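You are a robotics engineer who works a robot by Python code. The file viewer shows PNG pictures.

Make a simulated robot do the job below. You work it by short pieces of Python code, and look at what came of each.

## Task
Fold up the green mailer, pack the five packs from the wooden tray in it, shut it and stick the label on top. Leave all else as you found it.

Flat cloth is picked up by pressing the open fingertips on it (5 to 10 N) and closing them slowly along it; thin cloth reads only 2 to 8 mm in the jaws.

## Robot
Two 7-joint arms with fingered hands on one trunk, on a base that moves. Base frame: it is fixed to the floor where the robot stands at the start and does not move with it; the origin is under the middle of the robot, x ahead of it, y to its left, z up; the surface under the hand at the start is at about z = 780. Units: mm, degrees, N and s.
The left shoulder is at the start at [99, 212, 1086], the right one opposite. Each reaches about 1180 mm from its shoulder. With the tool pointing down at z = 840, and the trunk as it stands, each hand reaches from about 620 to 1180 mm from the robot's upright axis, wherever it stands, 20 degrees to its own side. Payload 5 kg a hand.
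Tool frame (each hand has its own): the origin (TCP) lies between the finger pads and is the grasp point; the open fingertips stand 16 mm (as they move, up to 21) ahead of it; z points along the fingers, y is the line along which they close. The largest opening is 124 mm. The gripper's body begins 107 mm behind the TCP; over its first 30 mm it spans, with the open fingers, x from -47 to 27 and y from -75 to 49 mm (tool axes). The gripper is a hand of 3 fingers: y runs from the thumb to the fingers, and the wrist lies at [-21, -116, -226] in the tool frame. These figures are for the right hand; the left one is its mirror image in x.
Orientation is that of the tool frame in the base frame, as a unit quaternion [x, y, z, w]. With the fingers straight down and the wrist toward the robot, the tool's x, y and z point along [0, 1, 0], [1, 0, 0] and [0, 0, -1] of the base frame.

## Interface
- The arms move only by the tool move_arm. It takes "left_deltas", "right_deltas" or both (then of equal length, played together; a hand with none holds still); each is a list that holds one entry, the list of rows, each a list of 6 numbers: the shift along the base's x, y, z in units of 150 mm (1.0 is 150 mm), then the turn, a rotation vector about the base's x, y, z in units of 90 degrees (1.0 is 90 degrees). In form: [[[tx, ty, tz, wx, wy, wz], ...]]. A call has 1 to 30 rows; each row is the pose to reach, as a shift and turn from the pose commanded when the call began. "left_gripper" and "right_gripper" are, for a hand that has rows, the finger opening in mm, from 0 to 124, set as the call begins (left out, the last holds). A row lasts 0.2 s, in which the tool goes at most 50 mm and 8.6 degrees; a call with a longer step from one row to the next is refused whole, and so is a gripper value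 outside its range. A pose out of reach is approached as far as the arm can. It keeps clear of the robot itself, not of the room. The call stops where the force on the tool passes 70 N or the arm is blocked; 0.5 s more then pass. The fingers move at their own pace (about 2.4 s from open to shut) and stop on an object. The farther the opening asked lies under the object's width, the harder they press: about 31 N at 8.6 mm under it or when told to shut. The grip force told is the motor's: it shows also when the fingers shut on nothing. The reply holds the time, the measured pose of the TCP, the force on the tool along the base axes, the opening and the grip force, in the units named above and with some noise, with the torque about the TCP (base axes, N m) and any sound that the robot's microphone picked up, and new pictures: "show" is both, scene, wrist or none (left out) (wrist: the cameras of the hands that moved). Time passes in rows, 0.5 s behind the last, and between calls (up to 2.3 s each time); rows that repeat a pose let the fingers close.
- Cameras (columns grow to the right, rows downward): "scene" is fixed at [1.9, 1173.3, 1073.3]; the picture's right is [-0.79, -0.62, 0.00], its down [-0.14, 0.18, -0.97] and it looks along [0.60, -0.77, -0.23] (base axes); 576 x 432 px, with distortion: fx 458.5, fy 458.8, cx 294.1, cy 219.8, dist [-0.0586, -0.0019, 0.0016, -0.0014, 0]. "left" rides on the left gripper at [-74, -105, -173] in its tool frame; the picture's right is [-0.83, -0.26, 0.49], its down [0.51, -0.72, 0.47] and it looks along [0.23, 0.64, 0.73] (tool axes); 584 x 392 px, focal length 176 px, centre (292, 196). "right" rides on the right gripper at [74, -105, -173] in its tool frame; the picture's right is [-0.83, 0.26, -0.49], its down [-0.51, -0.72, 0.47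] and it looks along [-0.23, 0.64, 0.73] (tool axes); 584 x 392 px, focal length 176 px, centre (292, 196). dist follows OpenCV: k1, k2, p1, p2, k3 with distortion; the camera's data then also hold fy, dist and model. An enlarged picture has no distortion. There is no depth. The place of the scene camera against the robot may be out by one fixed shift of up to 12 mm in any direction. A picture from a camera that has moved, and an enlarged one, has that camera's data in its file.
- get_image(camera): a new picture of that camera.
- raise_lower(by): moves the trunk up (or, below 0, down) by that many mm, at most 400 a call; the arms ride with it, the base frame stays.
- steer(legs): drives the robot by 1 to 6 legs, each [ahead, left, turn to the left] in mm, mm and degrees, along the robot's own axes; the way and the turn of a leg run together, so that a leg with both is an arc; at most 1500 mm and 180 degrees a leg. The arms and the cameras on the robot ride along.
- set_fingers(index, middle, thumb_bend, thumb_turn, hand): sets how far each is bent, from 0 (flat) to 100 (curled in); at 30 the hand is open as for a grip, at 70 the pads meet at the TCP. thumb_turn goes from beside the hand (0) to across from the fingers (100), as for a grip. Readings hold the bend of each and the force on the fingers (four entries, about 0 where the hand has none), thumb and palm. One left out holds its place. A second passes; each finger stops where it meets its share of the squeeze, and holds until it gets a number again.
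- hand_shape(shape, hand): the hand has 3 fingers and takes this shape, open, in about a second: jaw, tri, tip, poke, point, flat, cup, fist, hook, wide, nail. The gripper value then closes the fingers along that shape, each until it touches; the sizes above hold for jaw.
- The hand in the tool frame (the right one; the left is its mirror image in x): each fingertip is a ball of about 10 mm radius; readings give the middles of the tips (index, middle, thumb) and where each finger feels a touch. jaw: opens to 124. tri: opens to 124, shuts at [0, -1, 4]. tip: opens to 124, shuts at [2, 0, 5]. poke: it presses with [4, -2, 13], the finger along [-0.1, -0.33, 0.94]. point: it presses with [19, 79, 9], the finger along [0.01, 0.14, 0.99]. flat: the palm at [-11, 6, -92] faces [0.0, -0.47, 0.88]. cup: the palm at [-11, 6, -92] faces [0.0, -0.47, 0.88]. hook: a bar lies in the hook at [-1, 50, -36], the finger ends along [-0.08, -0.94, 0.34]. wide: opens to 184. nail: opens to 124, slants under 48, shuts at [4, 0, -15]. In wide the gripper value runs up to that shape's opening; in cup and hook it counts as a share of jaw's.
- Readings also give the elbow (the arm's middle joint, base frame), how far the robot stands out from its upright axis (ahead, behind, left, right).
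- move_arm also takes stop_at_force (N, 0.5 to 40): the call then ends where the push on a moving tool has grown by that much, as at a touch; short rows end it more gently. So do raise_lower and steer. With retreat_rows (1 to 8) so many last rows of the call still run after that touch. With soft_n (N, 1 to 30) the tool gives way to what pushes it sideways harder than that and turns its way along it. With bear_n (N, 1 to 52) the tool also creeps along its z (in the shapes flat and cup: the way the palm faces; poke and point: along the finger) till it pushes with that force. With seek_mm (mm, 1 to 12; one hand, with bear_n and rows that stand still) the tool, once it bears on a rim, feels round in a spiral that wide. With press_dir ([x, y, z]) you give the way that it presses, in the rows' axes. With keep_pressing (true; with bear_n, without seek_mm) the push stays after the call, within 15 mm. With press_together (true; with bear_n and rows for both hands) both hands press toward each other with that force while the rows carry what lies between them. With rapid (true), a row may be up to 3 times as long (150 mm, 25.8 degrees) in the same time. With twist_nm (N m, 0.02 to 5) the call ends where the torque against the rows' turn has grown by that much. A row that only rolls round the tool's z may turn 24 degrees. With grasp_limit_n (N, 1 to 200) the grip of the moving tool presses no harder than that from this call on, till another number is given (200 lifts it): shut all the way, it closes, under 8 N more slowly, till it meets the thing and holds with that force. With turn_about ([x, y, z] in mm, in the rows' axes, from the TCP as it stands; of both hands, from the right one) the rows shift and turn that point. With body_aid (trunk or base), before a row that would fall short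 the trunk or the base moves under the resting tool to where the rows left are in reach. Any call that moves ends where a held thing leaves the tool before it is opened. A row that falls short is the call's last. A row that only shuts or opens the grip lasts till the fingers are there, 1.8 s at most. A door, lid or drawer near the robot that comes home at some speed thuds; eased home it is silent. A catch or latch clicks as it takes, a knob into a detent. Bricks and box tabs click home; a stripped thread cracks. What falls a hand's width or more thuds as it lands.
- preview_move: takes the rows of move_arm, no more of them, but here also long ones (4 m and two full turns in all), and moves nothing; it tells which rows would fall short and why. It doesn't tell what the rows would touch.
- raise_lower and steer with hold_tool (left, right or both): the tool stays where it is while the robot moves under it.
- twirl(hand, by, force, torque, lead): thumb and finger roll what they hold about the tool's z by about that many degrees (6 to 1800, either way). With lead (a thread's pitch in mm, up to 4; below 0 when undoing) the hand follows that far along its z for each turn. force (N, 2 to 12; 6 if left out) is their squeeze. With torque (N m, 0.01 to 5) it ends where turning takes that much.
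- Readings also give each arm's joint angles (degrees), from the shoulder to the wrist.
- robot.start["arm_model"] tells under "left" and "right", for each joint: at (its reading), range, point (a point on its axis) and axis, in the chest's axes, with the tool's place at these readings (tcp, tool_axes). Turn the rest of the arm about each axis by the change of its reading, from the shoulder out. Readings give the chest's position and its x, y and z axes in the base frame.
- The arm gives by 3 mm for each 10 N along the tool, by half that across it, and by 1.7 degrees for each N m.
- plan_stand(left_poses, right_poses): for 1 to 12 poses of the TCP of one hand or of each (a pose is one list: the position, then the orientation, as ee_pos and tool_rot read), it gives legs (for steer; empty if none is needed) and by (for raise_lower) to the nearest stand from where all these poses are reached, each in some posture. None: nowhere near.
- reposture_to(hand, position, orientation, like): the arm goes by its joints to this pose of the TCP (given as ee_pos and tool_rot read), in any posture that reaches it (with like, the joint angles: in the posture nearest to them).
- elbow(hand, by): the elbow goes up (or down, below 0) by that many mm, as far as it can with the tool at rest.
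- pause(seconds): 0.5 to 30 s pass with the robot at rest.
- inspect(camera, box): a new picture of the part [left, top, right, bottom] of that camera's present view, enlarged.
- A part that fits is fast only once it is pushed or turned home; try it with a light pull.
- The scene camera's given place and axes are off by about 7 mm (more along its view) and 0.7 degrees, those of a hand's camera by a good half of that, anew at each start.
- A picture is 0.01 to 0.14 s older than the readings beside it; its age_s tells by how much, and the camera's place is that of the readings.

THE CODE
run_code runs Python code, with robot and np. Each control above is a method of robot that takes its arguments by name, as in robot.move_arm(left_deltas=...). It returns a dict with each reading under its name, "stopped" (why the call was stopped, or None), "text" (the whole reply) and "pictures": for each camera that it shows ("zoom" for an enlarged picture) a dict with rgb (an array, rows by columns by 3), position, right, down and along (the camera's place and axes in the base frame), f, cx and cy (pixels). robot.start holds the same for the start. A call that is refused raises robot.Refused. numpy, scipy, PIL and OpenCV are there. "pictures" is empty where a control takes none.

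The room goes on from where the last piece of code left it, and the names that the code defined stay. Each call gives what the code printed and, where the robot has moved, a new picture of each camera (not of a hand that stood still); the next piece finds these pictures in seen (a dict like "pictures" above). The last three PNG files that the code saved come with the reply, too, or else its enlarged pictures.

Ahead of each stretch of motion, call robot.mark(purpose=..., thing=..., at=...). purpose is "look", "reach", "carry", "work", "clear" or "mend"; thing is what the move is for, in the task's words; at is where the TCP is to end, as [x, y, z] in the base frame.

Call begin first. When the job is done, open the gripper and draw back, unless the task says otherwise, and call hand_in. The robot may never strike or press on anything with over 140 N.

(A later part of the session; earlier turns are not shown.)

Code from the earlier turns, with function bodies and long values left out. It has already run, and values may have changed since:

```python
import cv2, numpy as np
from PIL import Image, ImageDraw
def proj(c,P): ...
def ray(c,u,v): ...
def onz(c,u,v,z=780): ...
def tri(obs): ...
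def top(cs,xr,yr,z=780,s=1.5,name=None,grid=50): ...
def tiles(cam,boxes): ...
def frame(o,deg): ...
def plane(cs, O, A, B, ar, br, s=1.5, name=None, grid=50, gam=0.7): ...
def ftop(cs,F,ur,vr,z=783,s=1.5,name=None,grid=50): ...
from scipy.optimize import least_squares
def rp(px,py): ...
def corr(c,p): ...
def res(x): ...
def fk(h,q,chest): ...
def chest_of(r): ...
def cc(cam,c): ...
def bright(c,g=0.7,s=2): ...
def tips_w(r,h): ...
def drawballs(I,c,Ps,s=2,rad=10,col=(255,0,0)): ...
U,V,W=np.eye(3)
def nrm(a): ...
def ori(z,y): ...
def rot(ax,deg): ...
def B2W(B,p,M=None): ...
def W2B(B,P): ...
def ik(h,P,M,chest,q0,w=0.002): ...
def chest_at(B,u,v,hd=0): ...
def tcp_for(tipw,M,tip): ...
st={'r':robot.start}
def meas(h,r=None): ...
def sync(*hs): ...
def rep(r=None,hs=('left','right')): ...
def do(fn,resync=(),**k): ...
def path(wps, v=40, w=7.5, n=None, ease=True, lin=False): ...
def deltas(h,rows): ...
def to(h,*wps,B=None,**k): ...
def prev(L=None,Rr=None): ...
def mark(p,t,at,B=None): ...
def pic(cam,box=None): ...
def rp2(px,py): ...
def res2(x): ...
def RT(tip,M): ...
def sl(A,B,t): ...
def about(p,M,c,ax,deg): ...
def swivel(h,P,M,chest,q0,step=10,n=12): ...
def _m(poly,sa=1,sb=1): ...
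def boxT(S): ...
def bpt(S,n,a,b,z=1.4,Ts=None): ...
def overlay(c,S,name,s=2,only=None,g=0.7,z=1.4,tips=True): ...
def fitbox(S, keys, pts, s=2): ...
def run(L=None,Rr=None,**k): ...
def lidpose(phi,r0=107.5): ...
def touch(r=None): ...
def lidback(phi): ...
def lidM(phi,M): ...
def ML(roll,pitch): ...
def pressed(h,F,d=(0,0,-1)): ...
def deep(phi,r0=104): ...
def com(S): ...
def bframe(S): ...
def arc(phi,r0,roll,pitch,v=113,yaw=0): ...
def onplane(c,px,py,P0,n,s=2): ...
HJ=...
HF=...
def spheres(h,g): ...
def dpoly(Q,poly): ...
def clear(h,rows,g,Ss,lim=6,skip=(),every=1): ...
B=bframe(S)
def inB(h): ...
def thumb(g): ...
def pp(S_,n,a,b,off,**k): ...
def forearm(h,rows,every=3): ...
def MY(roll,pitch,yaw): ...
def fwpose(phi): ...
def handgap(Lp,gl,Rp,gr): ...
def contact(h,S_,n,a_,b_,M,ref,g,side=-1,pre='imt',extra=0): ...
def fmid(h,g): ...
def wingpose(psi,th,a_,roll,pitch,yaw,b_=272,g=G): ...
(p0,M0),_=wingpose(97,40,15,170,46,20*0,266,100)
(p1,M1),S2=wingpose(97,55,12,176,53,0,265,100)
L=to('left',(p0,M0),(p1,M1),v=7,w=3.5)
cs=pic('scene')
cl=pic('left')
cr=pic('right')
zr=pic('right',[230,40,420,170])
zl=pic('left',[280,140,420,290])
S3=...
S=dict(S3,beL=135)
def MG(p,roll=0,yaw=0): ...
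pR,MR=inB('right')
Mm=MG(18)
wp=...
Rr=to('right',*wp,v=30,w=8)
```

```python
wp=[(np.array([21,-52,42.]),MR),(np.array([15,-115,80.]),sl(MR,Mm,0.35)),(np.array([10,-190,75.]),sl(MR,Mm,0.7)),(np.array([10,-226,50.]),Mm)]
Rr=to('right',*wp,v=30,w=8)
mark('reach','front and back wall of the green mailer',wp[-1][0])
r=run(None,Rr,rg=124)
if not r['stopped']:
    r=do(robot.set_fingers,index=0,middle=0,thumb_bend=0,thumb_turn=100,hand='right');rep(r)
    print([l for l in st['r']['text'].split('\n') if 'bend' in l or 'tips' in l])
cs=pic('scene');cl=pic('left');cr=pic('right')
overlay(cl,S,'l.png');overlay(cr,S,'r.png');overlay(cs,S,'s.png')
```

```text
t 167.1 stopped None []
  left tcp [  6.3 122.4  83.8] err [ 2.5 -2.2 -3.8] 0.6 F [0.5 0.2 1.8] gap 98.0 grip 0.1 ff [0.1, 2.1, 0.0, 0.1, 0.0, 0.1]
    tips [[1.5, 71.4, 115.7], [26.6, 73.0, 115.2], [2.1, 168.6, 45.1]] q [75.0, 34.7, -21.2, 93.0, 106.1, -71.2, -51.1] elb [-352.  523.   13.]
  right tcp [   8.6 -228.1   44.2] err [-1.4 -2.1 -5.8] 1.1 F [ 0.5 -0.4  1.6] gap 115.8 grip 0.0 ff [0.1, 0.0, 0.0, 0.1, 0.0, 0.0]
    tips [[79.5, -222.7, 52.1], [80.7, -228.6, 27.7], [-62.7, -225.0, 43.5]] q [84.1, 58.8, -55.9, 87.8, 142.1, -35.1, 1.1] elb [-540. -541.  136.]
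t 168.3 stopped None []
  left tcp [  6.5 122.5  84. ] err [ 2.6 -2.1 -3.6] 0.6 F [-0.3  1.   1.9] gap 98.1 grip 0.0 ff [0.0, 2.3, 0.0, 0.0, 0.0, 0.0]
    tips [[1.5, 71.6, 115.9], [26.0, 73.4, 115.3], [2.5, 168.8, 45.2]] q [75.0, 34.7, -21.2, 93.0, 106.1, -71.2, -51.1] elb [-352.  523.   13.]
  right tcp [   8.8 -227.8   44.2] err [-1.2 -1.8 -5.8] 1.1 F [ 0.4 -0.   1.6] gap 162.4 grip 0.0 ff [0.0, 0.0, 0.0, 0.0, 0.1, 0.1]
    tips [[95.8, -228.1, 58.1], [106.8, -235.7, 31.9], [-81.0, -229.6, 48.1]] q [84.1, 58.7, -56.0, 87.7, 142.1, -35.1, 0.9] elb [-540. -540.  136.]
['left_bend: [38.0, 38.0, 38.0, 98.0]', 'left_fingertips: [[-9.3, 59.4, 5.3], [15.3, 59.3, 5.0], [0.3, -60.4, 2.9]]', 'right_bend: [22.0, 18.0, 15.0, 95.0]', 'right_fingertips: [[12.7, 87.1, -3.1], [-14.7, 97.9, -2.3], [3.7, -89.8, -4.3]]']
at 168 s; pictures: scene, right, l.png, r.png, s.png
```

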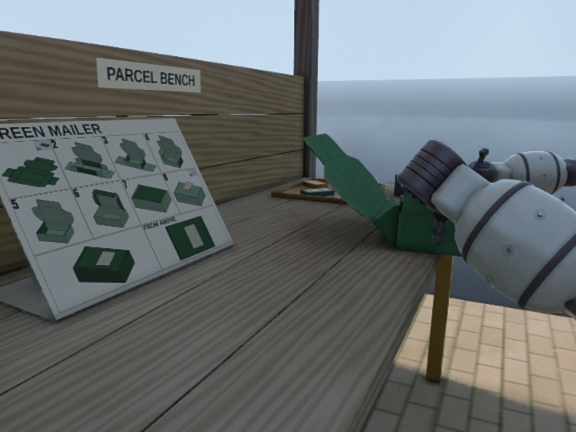

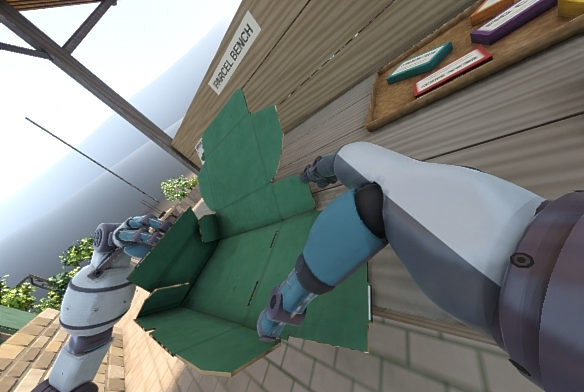

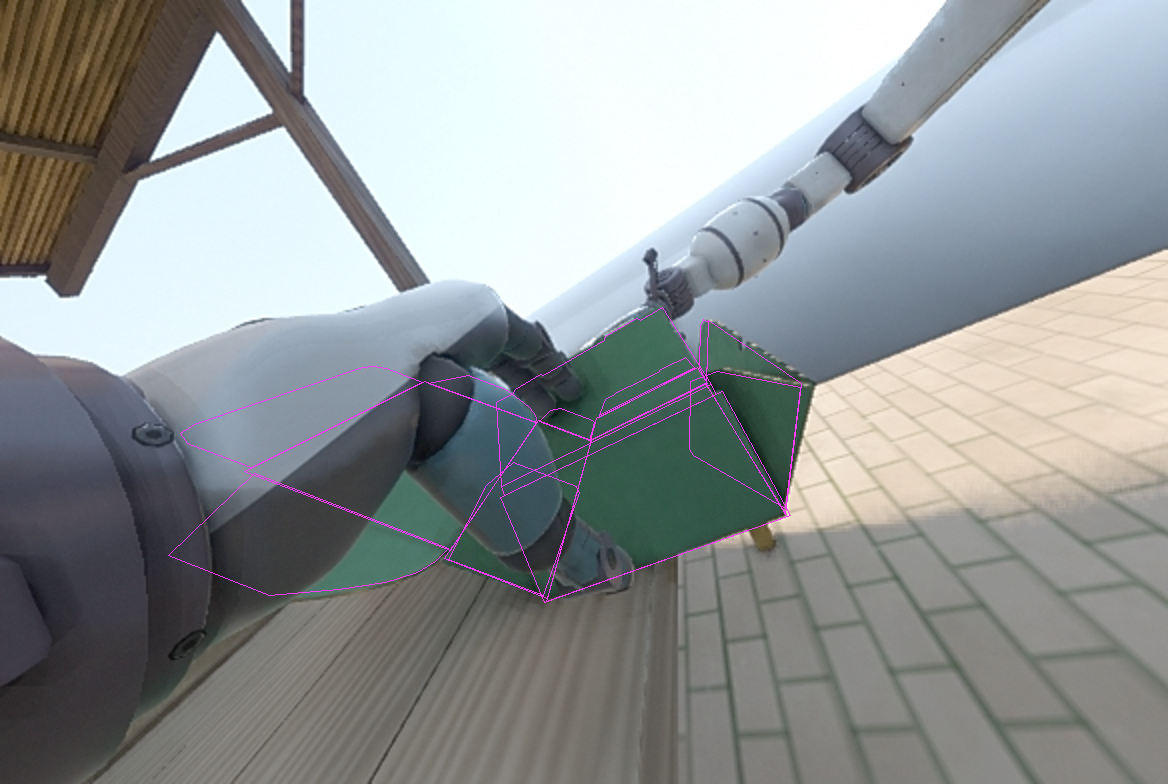

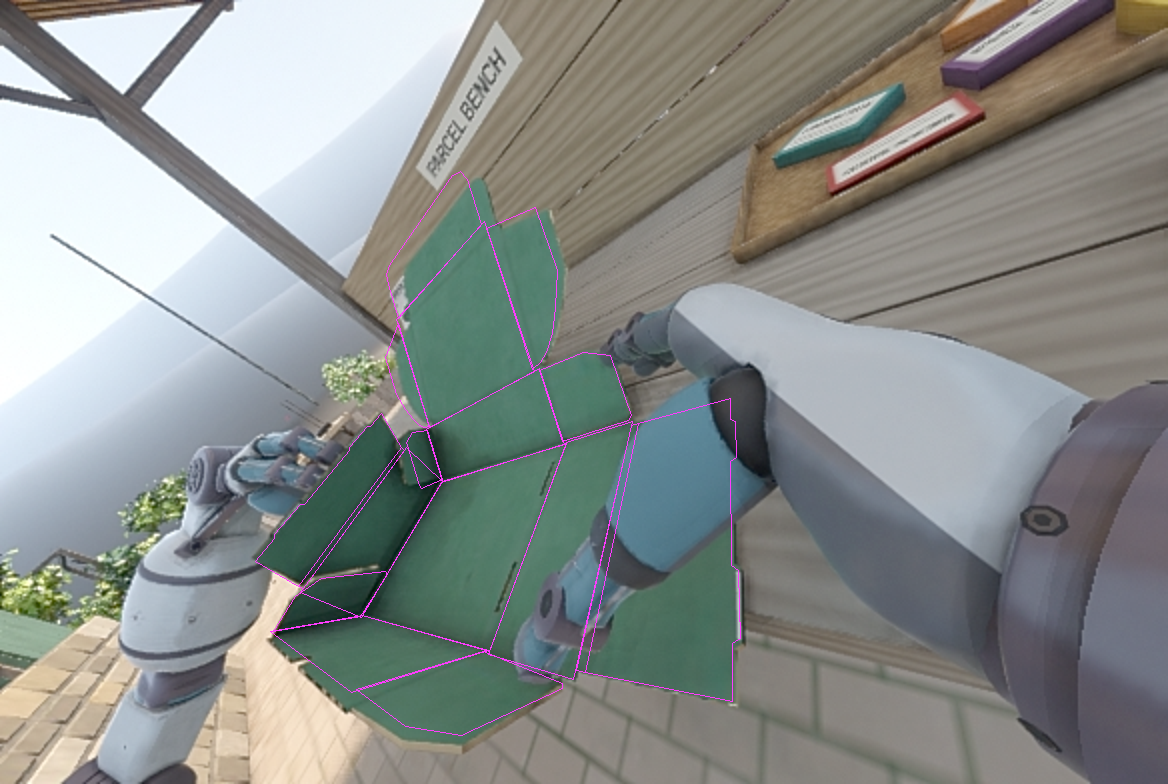

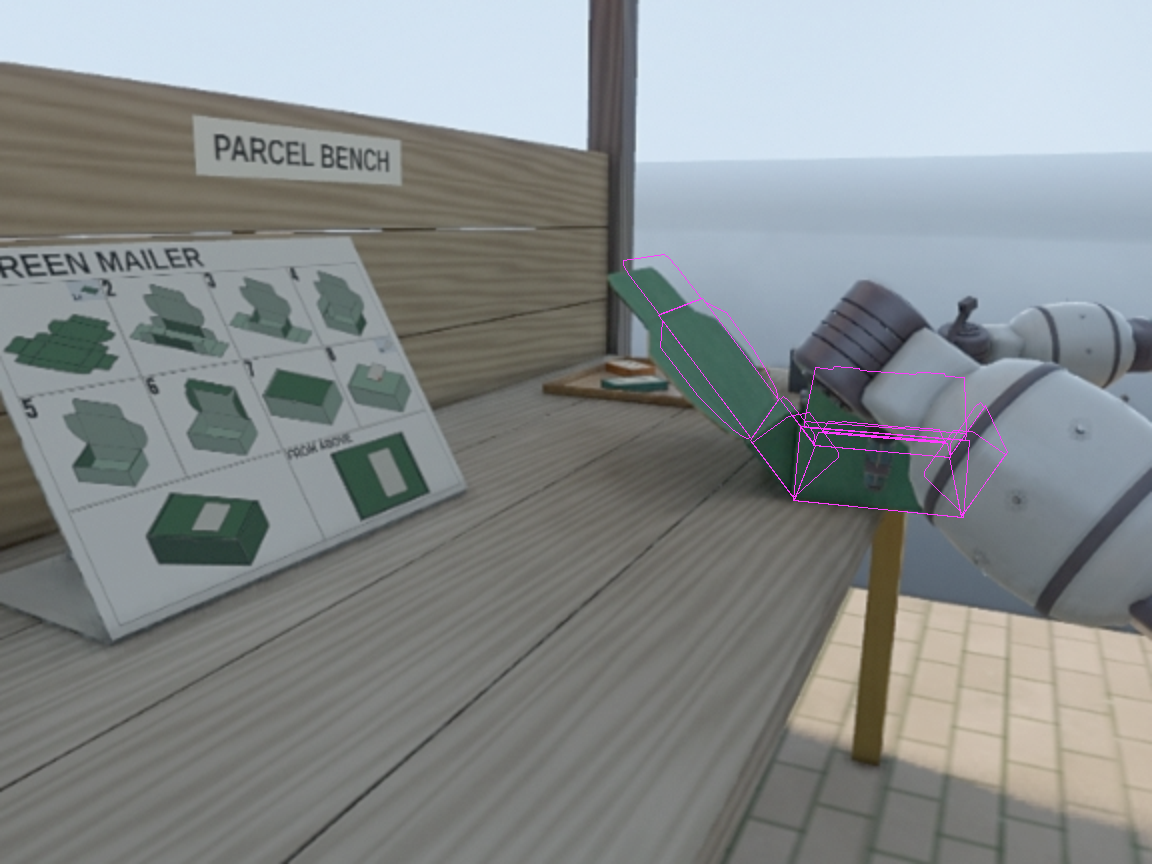

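```python
r=robot.get_image(camera='right');print(r['text'][:1500])
cr=cc('right',r['pictures']['right'])
S=fitbox(S,['du','dv','yaw','fw','bw','feR'],[(cr,'iR',-78.5,-288.7,736,704),(cr,'base',-83.7,-127.8,490,652),(cr,'base',-83.7,127.8,363,617),(cr,'base',83.7,127.8,443,482),(cr,'base',83.7,-127.8,566,443),(cr,'fw',-162,125.5,271,641),(cr,'feR',-144.3,-204.2,464,749),(cr,'feR',-90,-204.2,563,688),(cr,'dR',295.3,-185.6,551,211),(cs,'tuck',399.5,93,607,280)])
overlay(cr,S,'r.png')
```

```text
taken
{'du': np.float64(-96.9), 'dv': np.float64(-4.4), 'yaw': np.float64(6.8), 'fw': np.float64(57.8), 'bw': np.float64(44.8), 'feR': np.float64(-1.8)} res mm [ 0.3  0.3  0.8  0.3 -0.6 -2.2 -0.8  0.   1.3  0.7 -3.2 -0.7 -0.3  0.3  1.3 -0.4  0.8  2.  -1.3 -2.7]
at 168 s; pictures: r.png
```

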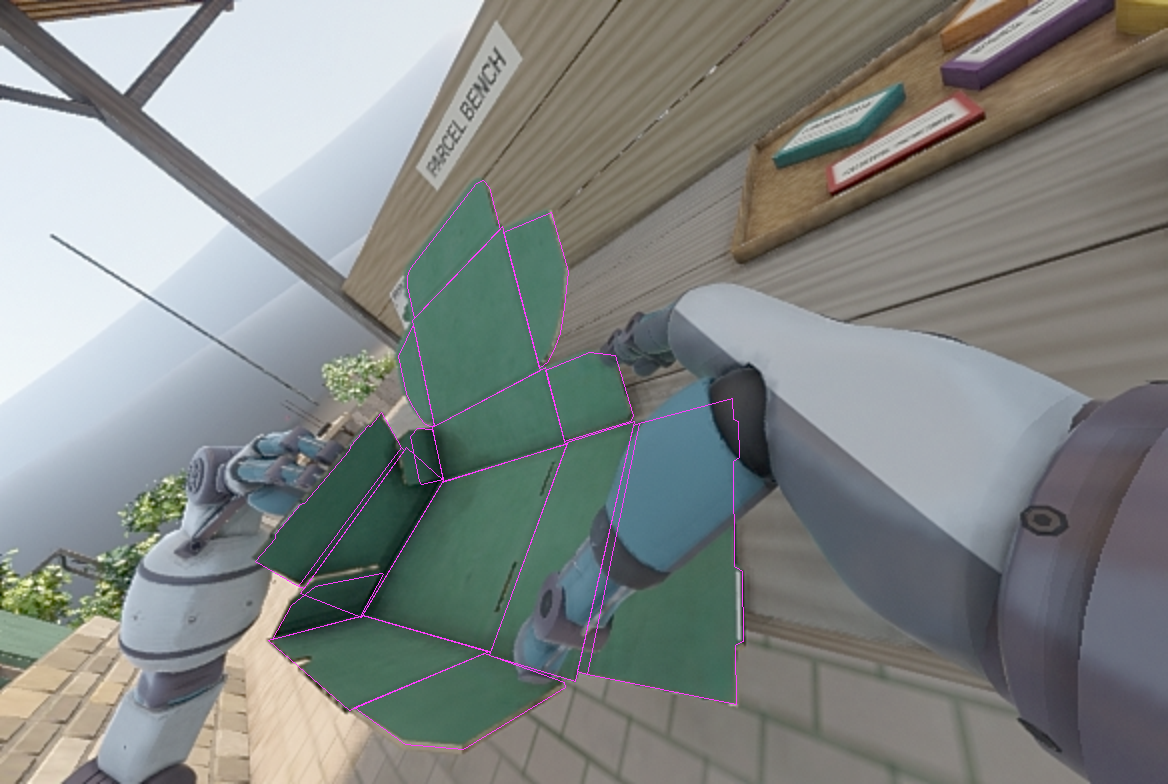

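```python
r=do(robot.pause,seconds=0.8);rep(r)
def fing(r=None): print([l for l in (r or st['r'])['text'].split('\n') if 'bend' in l or 'tips' in l or '_touch' in l])
fing()
cr=pic('right');overlay(cr,S,'r.png')
```

```text
t 169.1 stopped None []
  left tcp [  6.5 122.5  83.9] err [ 2.6 -2.1 -3.7] 0.6 F [-0.5  1.3  3.1] gap 98.0 grip 0.1 ff [0.0, 2.5, 0.0, 0.1, 0.1, 0.1]
    tips [[1.5, 71.6, 115.9], [27.2, 73.4, 114.5], [2.4, 168.7, 45.1]] q [75.0, 34.7, -21.2, 93.0, 106.1, -71.2, -51.1] elb [-352.  523.   13.]
  right tcp [   8.8 -227.8   44.2] err [-1.2 -1.8 -5.8] 1.1 F [-0.7 -0.4 -0.4] gap 180.3 grip 0.0 ff [0.1, 0.0, 0.0, 0.0, 0.1, 0.0]
    tips [[107.3, -236.0, 62.2], [124.5, -246.4, 35.4], [-87.7, -233.8, 51.9]] q [84.1, 58.7, -56.0, 87.7, 142.1, -35.1, 0.9] elb [-540. -540.  136.]
['left_bend: [38.0, 38.0, 38.0, 98.0]', 'left_fingertips: [[-9.3, 59.4, 5.3], [16.4, 59.0, 5.6], [0.3, -60.4, 2.9]]', 'left_touch: [-, [10.3, 59.7, 16.3], -]', 'right_bend: [15.0, 9.0, 5.0, 97.0]', 'right_fingertips: [[14.1, 98.7, -11.7], [-14.7, 115.8, -13.3], [6.1, -96.4, -9.5]]']
at 169 s; pictures: scene, right, r.png
```

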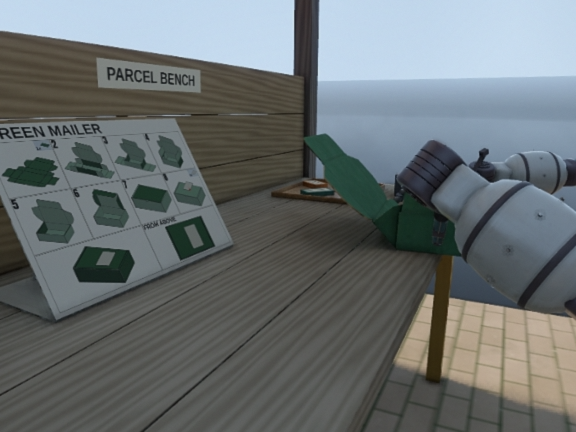

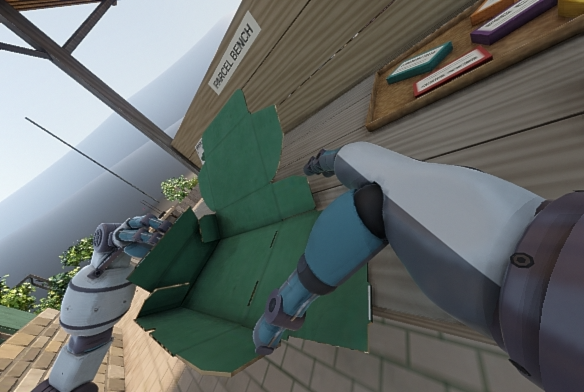

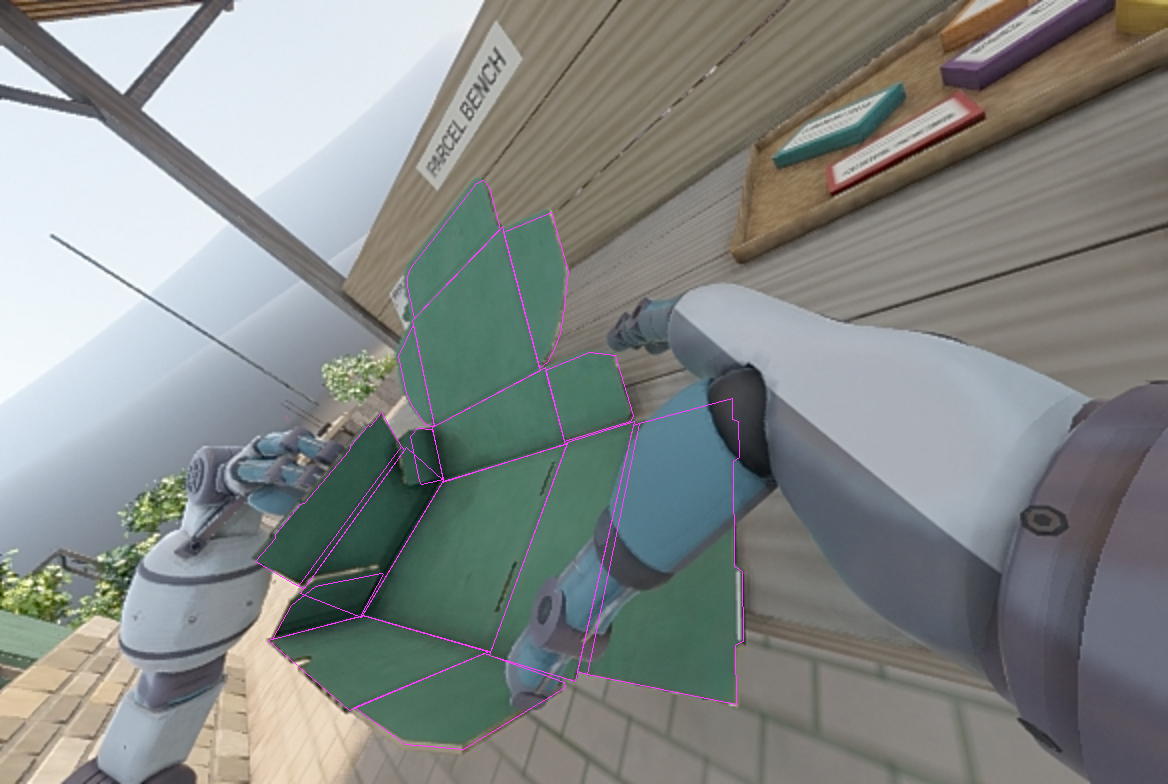

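```python
z1=pic('right',[255,150,365,240]);z2=pic('right',[190,300,310,385])
for z,n in ((z1,'z1.png'),(z2,'z2.png')):
    overlay(z,S,n,s=2,only=('beR','feR','bw','fw','oR','base','dR'))
    I=Image.open(n);drawballs(I,z,tips_w(st['r'],'right'));I.save(n)
```

```text
at 169 s; pictures: z1.png, z2.png
```

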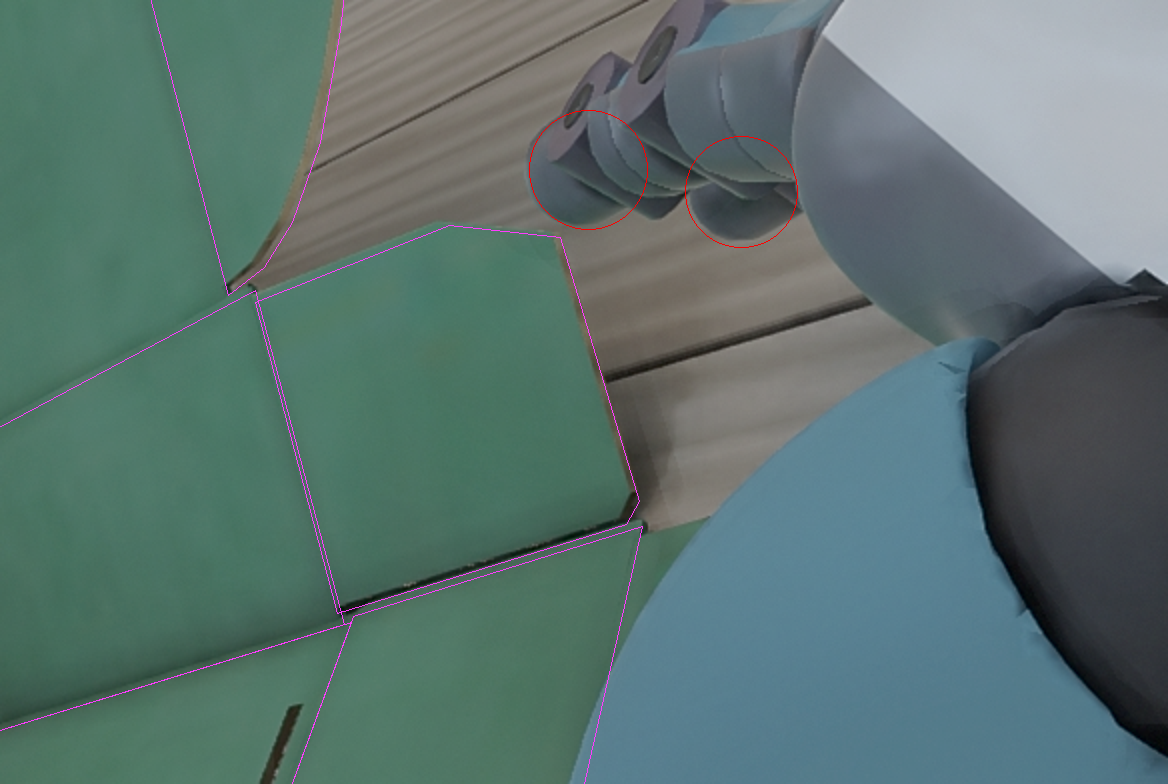

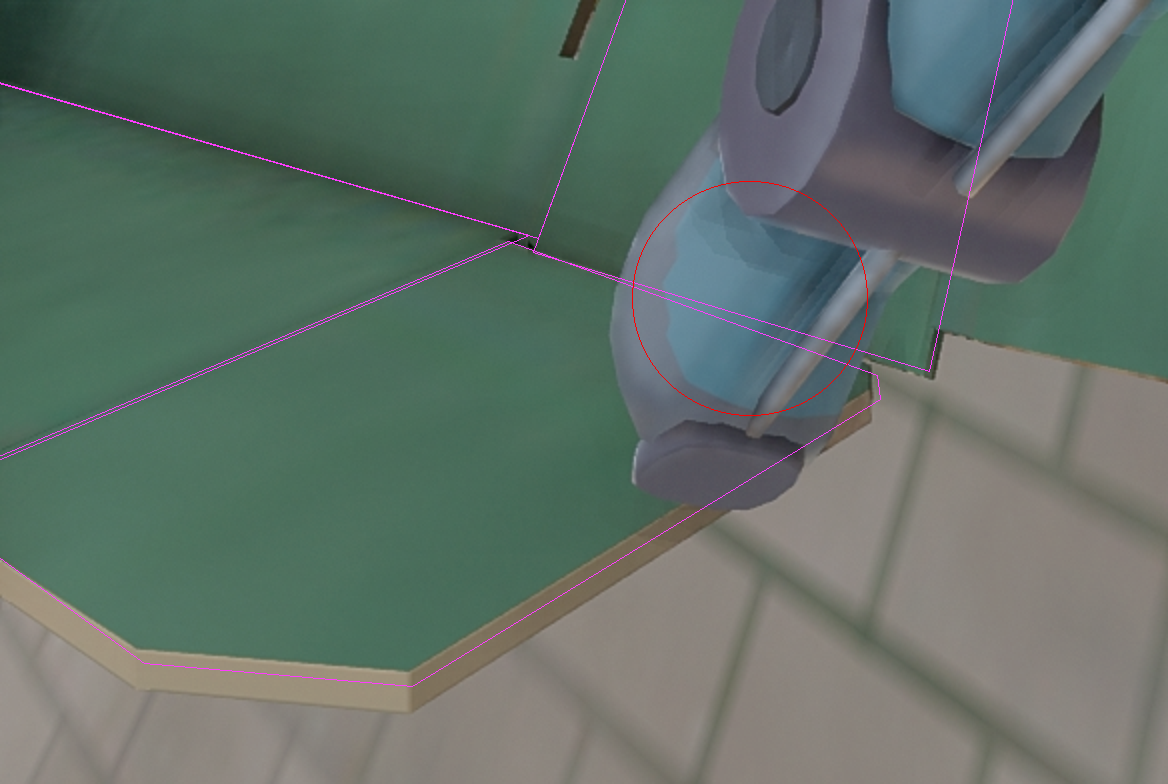

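```python
def gpose(pm,pt,tm,tt,pitch):
    # pose that puts the middle tip (tool tm) and thumb tip (tool tt) on the line pm-pt, centred
    pm,pt,tm,tt=[np.array(x,float) for x in (pm,pt,tm,tt)]
    def f(x):
        d=MG(pitch,x[0],x[1])@nrm(tm-tt);return d-nrm(pm-pt)
    x=least_squares(f,[0,0]).x;M=MG(pitch,*x)
    return (pm+pt)/2-M@(tm+tt)/2,M,x.round(1),round(np.linalg.norm(tm-tt)-np.linalg.norm(pm-pt),1)
g0=gpose((122,-222,15),(-106,-222,8),(-14,128,-26),(7,-98,-12),20);print(g0[0].round(),g0[2:])
sync('right')
mark('reach','front and back wall of the green mailer',g0[0])
r=do(robot.set_fingers,index=85,hand='right');fing()
Rr=to('right',(g0[0]+[0,0,4],g0[1]),v=8,w=3);print(len(Rr))
r=run(None,Rr,stop_at_force=6);fing()
cr=pic('right');overlay(cr,S,'r.png')
```

```text
[  -8. -204.    7.] (array([-5.9,  3.1]), np.float64(-0.7))
['left_bend: [38.0, 38.0, 38.0, 98.0]', 'left_fingertips: [[-9.3, 59.4, 5.3], [14.6, 60.0, 4.6], [0.3, -60.4, 2.9]]', 'left_touch: [-, [10.0, 60.2, 16.3], -]', 'right_bend: [30.0, 4.0, 3.0, 96.0]', 'right_fingertips: [[17.3, 75.5, -0.8], [-14.6, 125.5, -18.7], [0.4, -96.6, -8.8]]']
7
t 172.7 stopped None []
  left tcp [  6.4 122.4  83.7] err [ 2.6 -2.2 -3.9] 0.6 F [-0.5  1.5  2.3] gap 98.7 grip 0.1 ff [0.1, 2.0, 0.1, 0.0, 0.1, 0.0]
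    tips [[1.5, 71.5, 115.7], [26.4, 72.4, 115.4], [2.4, 168.6, 44.9]] q [75.1, 34.7, -21.2, 93.0, 106.1, -71.2, -51.1] elb [-352.  522.   12.]
  right tcp [  -7.2 -205.8   10.1] err [ 1.1 -1.5 -0.7] 0.1 F [-0.4 -0.   0.6] gap 98.6 grip 0.1 ff [0.0, 0.0, 0.1, 0.0, 0.0, 0.1]
    tips [[7.9, -202.2, 21.4], [125.7, -221.3, 16.4], [-102.6, -222.5, 4.1]] q [79.8, 55.9, -52.6, 86.7, 142.1, -39.0, -8.7] elb [-538. -530.  106.]
['left_bend: [38.0, 38.0, 38.0, 98.0]', 'left_fingertips: [[-9.3, 59.4, 5.3], [15.6, 60.3, 5.2], [0.3, -60.4, 2.9]]', 'left_touch: [-, [10.0, 60.2, 16.0], -]', 'right_bend: [71.0, 0.0, 0.0, 96.0]', 'right_fingertips: [[9.9, 16.4, -1.2], [-15.4, 131.0, -23.4], [0.4, -96.6, -8.8]]']
at 173 s; pictures: scene, right, r.png
```

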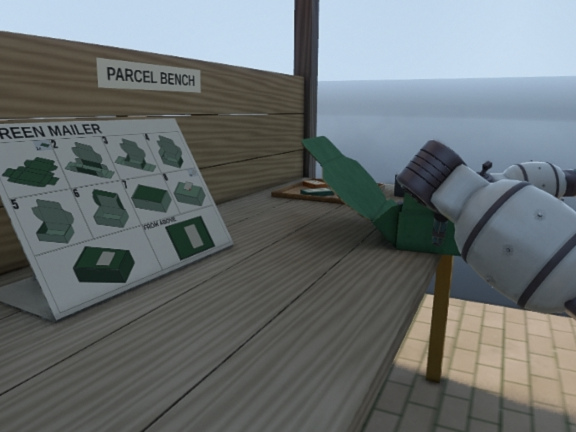

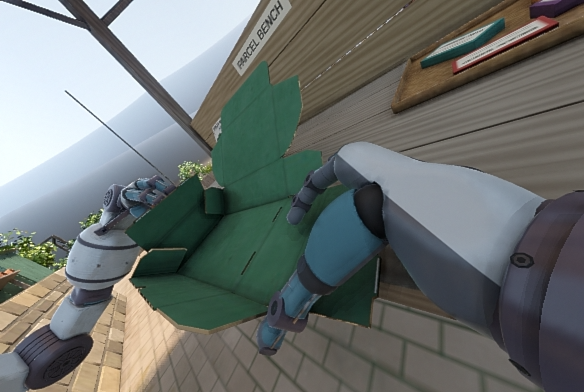

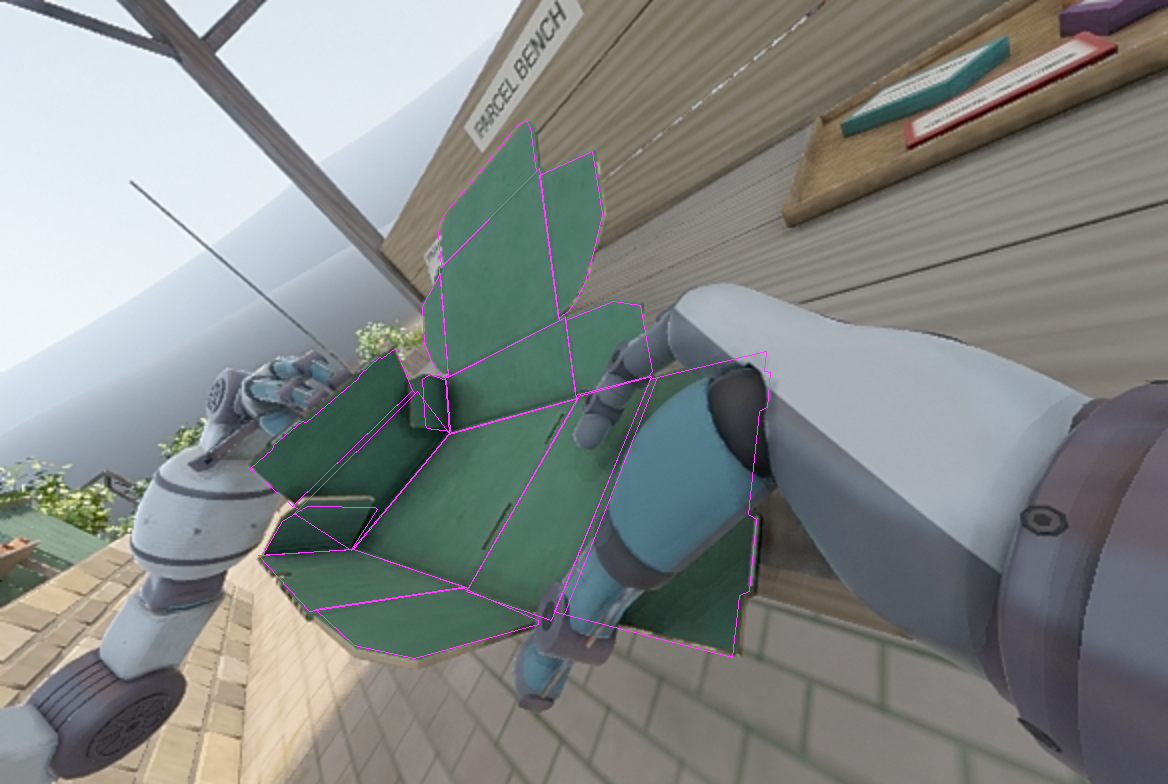

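```python
pR,MR=inB('right')
Rr=to('right',(pR+[-1.8,24,0.5],MR),v=6);print(len(Rr))
mark('reach','front and back wall of the green mailer',pR+[-1.8,24,0.5])
r=run(None,Rr);fing()
cr=pic('right');overlay(cr,S,'r.png');I=Image.open('r.png');drawballs(I,cr,tips_w(st['r'],'right'));I.save('r.png')
cl=pic('left');overlay(cl,S,'l.png')
```

```text
6
t 174.4 stopped None []
  left tcp [  6.6 122.5  83.3] err [ 2.7 -2.1 -4.3] 0.8 F [0.5 1.6 1.6] gap 97.2 grip 0.0 ff [0.1, 2.3, 0.0, 0.0, 0.1, 0.0]
    tips [[1.8, 71.4, 115.1], [25.8, 73.6, 112.9], [2.3, 168.8, 44.6]] q [75.0, 34.8, -21.2, 92.9, 106.1, -71.2, -51.1] elb [-351.  525.   12.]
  right tcp [  -9.2 -182.    10.3] err [ 0.8 -1.7 -1. ] 0.3 F [ 0.3 -2.1  0.8] gap 63.6 grip 1.6 ff [0.0, 1.7, 0.0, 0.1, 0.8, 0.1]
    tips [[-24.7, -203.5, 22.2], [122.2, -196.7, 16.8], [-102.0, -194.7, 7.7]] q [80.4, 55.7, -54.4, 89.1, 141.4, -35.8, -7.5] elb [-536. -528.  109.]
['left_bend: [38.0, 39.0, 38.0, 98.0]', 'left_fingertips: [[-9.3, 59.4, 5.3], [14.8, 58.1, 6.1], [0.3, -60.4, 2.9]]', 'left_touch: [-, [10.0, 57.3, 15.6], -]', 'right_bend: [82.0, 1.0, 7.0, 92.0]', 'right_fingertips: [[5.8, -16.1, -23.5], [-14.2, 129.7, -22.4], [4.2, -93.4, -6.5]]', 'right_touch: [-, [-7.8, 113.7, -29.6], [12.3, -76.5, -18.2]]']
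at 175 s; pictures: scene, right, r.png, l.png
```

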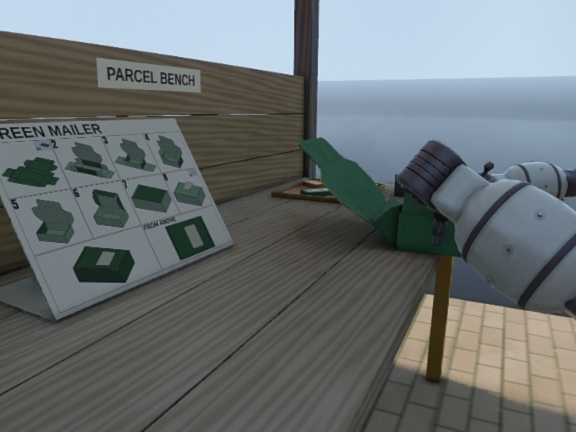

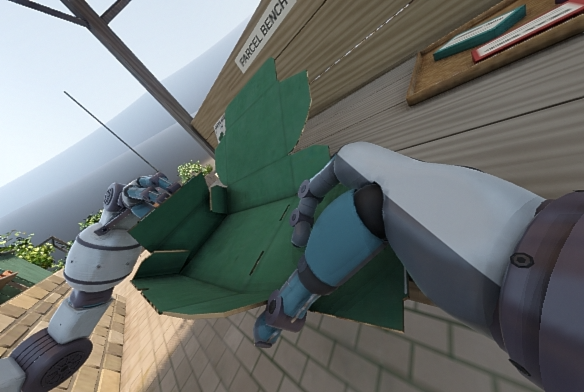

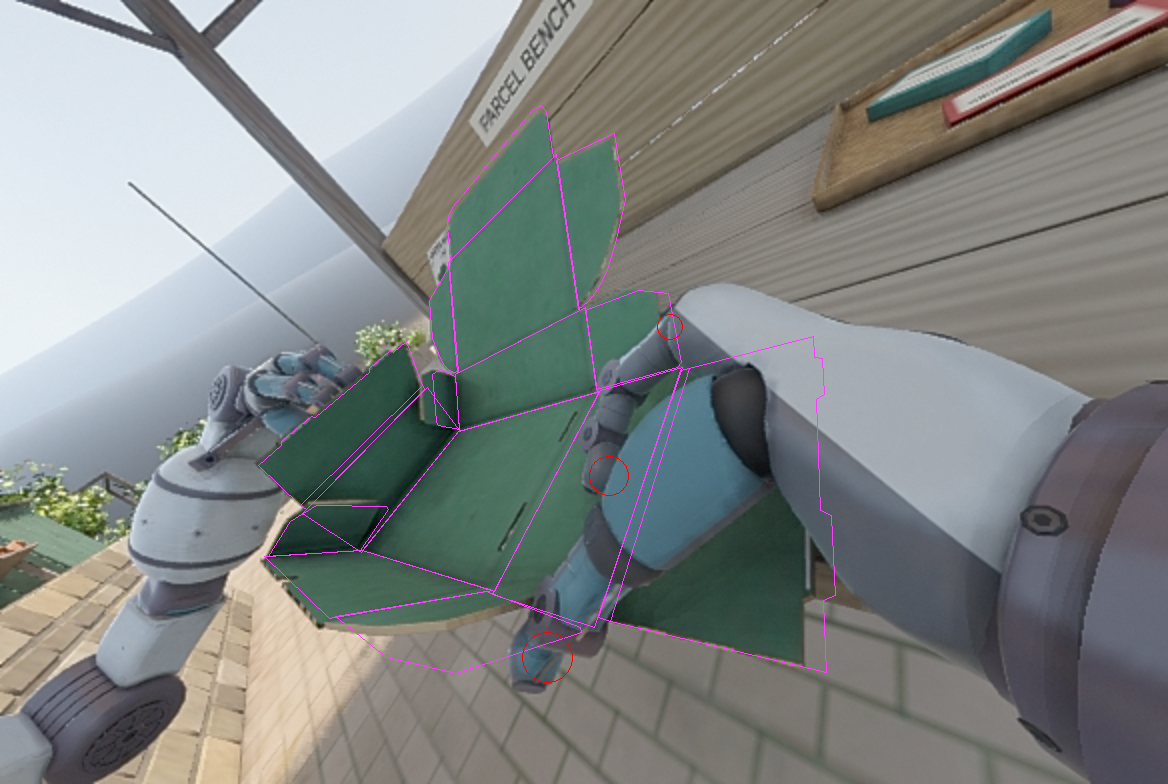

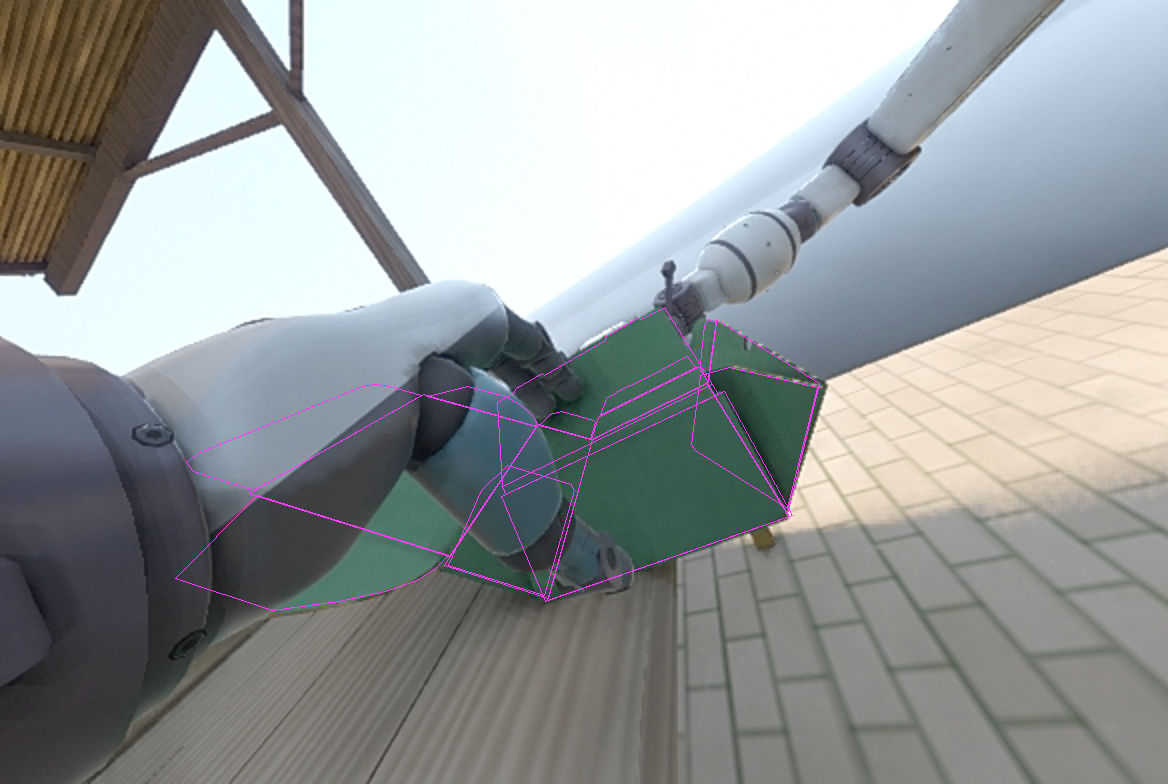

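```python
S=fitbox(dict(S,feR=15),['du','dv','yaw','fw','bw','feR'],[(cr,'iR',-78.5,-288.7,804,663),(cr,'base',-83.7,127.8,359,550),(cr,'base',83.7,127.8,457,429),(cr,'base',83.7,-127.8,596,390),(cr,'fw',-162,125.5,262,560),(cr,'fw',-162,-125.5,318,626),(cr,'feR',-144.3,-204.2,446,625),(cr,'dR',295.3,-185.6,612,136),(cl,'oL',-85.4,127.8,790,516),(cl,'oL',85.4,127.8,546,599)])
overlay(cr,S,'r.png')
print(W2B(B,bpt(S,'base',0,127.8)),W2B(B,bpt(S,'base',0,-127.8)))
S4=dict(S,oL=88,sL=4,iL=8,fw=70,bw=52,feL=92,beL=92)
for yaw in (18,24,30):
  for p_ in (2,):
    M4=MY(180,p_,yaw);pt=W2B(B,bpt(S,'base',8,127.8))+[0,13.5,0];pt[2]=19
    p4=tcp_for(pt,M4,thumb(100));print(yaw,p4.round(),(p4+M4@[-9,59.4,5.3]).round())
    clear('left',[B2W(B,p4,M4)],100,S4,lim=25,skip=('base','fw','feL','beL','sL'))
    L=to('left',(p4,M4),v=10,w=6);forearm('left',L,20)
prev(L)
```

```text
{'du': np.float64(-97.6), 'dv': np.float64(-1.1), 'yaw': np.float64(6.7), 'fw': np.float64(55.3), 'bw': np.float64(44.8), 'feR': np.float64(9.1)} res mm [ 2.8  3.4  3.1  0.2  1.2  4.   0.8  2.6  1.7  0.8  3.9  0.7  2.3  0.  -0.4  0.4  3.2  2.7 -1.3  5.4]
[  0.1 129.6   1.4] [  -0.8 -126.     1.4]
18 [  8. 144.  79.] [  2. 134. 138.]
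0 [-107.  141.   79.] bench:flange+3 oL:tT+2o iL:iT+0o
  forearm 0 111 0.0 [74, 34, -20, 93, 108, -70, -52] [-516, 473, 7]
  forearm 9 17 0.0 [53, 12, 4, 90, 132, -63, -86] [-613, 317, -130]
24 [  8. 144.  79.] [  3. 133. 138.]
0 [-107.  141.   79.] bench:tI+8 oL:tT+2o iL:iT-0o
  forearm 0 113 0.0 [74, 35, -20, 94, 107, -70, -52] [-516, 473, 7]
  forearm 10 40 0.0 [51, 12, 4, 94, 132, -57, -89] [-634, 317, -138]
30 [  8. 144.  79.] [  4. 133. 138.]
0 [-107.  141.   79.] bench:tI+8 oL:tT+2o iL:iT-1o
  forearm 0 113 0.0 [73, 35, -20, 94, 107, -70, -52] [-517, 474, 7]
  forearm 10 61 0.0 [48, 13, 3, 97, 132, -50, -93] [-655, 320, -144]
every row is in reach
left fingertips at the last pose, as now bent (base frame): [[333.0, 299.0, 915.0], [348.0, 319.0, 914.0], [333.0, 310.0, 796.0]]
at 175 s; pictures: scene, r.png
```

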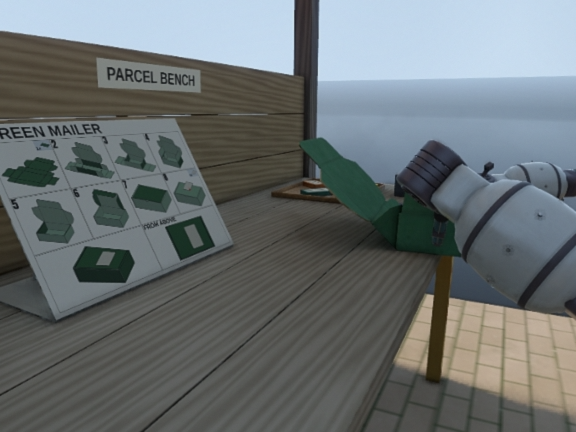

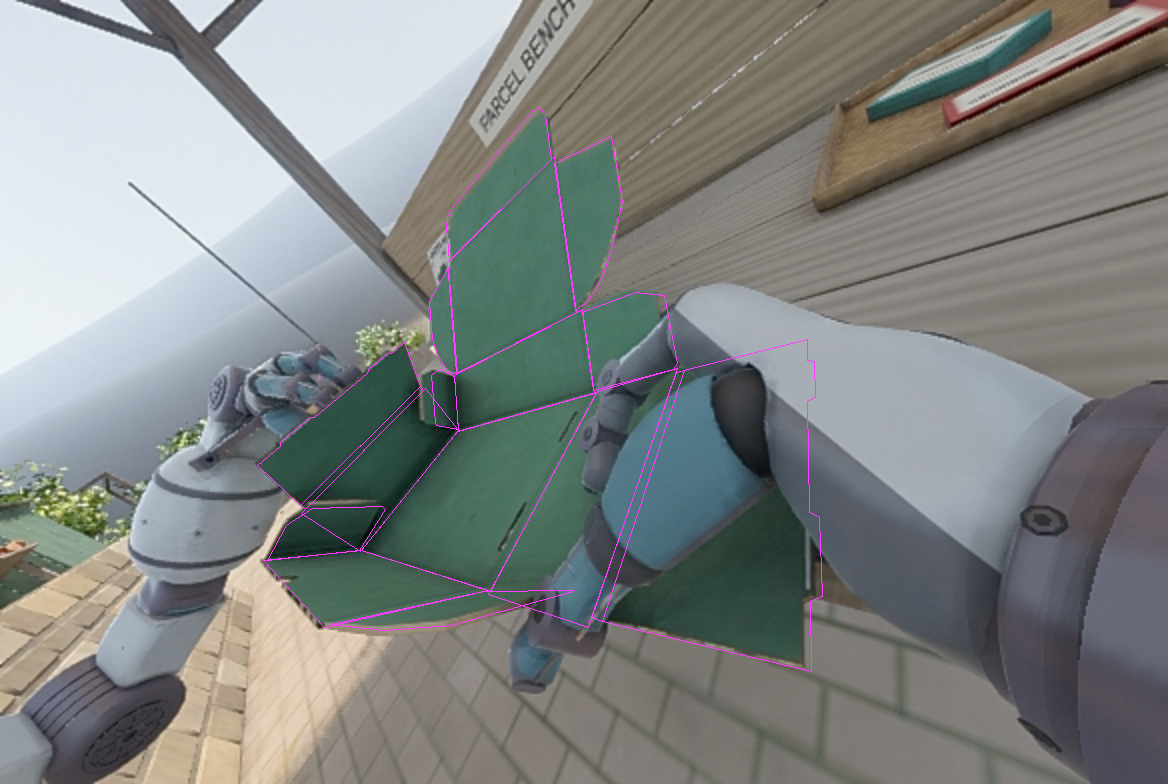

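```python
M4=MY(180,3,28);pt=np.array([8,142.5,21.]);p4=tcp_for(pt,M4,thumb(100))
pL,MLc=inB('left')
Mh=sl(MLc,M4,0.5);ph=tcp_for([8,154,31],Mh,thumb(100))
L=to('left',(ph,Mh),(p4,M4),v=10,w=5.5);print(len(L),(ph+Mh@[-9,59.4,5.3]).round())
pR,MR=inB('right')
M2=rot(V,1.2)@MR
Rr=to('right',(pR+[0,3,17],M2),n=len(L))
print((pR+[0,3,17]+M2@[4,-93.4,-6.5]).round(),(pR+[0,3,17]+M2@[-14,129.7,-22.4]).round())
clear('left',L,100,None,lim=12)
```

```text
12 [ 12.  95. 135.]
[-103. -190.   27.] [ 121. -191.   33.]
0 [-107.  122.   87.] 
1 [-104.  122.   87.] 
2 [-102.  123.   87.] 
3 [-101.  124.   86.] 
4 [-100.  125.   86.] 
5 [-99. 127.  85.] 
6 [-99. 128.  85.] 
7 [-100.  130.   84.] 
8 [-101.  133.   83.] 
9 [-103.  135.   82.] 
10 [-105.  138.   82.] bench:tT+12
11 [-106.  140.   81.] bench:tI+11
at 175 s; pictures: none, as the robot has not moved
```

```python
mark('work','front and back wall of the green mailer',pR+[0,3,17])
r=run(L,Rr);fing()
cr=pic('right');overlay(cr,S4,'r.png');I=Image.open('r.png');drawballs(I,cr,tips_w(st['r'],'right'));I.save('r.png')
cl=pic('left');overlay(cl,S4,'l.png');cs=pic('scene');overlay(cs,S4,'s.png')
```

```text
t 175.5 stopped stopped in row 2 (right hand): the held thing left the tool; the commanded pose is now the measured one []
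  left tcp [  8.3 124.   82.9] err [0. 0. 0.] 0.0 F [-0.1  1.1  1.7] gap 99.6 grip 0.1 ff [0.0, 2.0, 0.1, 0.0, 0.0, 0.0]
    tips [[3.8, 73.5, 115.7], [29.2, 73.4, 116.9], [4.1, 169.4, 43.2]] q [74.4, 34.5, -20.5, 92.8, 106.6, -70.7, -51.9] elb [-354.  524.   10.]
  right tcp [  -9.3 -182.    10.5] err [0. 0. 0.] 0.0 F [-0.1 -1.5  1.4] gap 66.7 grip 1.8 ff [0.0, 1.7, 0.1, 0.0, 1.8, 0.0]
    tips [[-27.7, -211.3, 26.0], [124.5, -198.3, 18.8], [-102.4, -201.9, -2.2]] q [80.5, 55.7, -54.6, 89.2, 141.2, -35.7, -7.1] elb [-534. -528.  111.]
['left_bend: [38.0, 36.0, 38.0, 98.0]', 'left_fingertips: [[-9.1, 59.4, 5.5], [16.2, 62.2, 5.1], [0.3, -60.4, 2.9]]', 'left_touch: [-, [9.8, 63.2, 15.9], -]', 'right_bend: [85.0, 0.0, 0.0, 100.0]', 'right_fingertips: [[6.8, -19.3, -31.9], [-12.9, 132.2, -24.7], [-7.9, -95.2, -9.8]]', 'right_touch: [-, [-6.6, 116.2, -32.3], [-14.0, -71.3, -30.3]]']
at 176 s; pictures: scene, right, r.png, l.png, s.png
```

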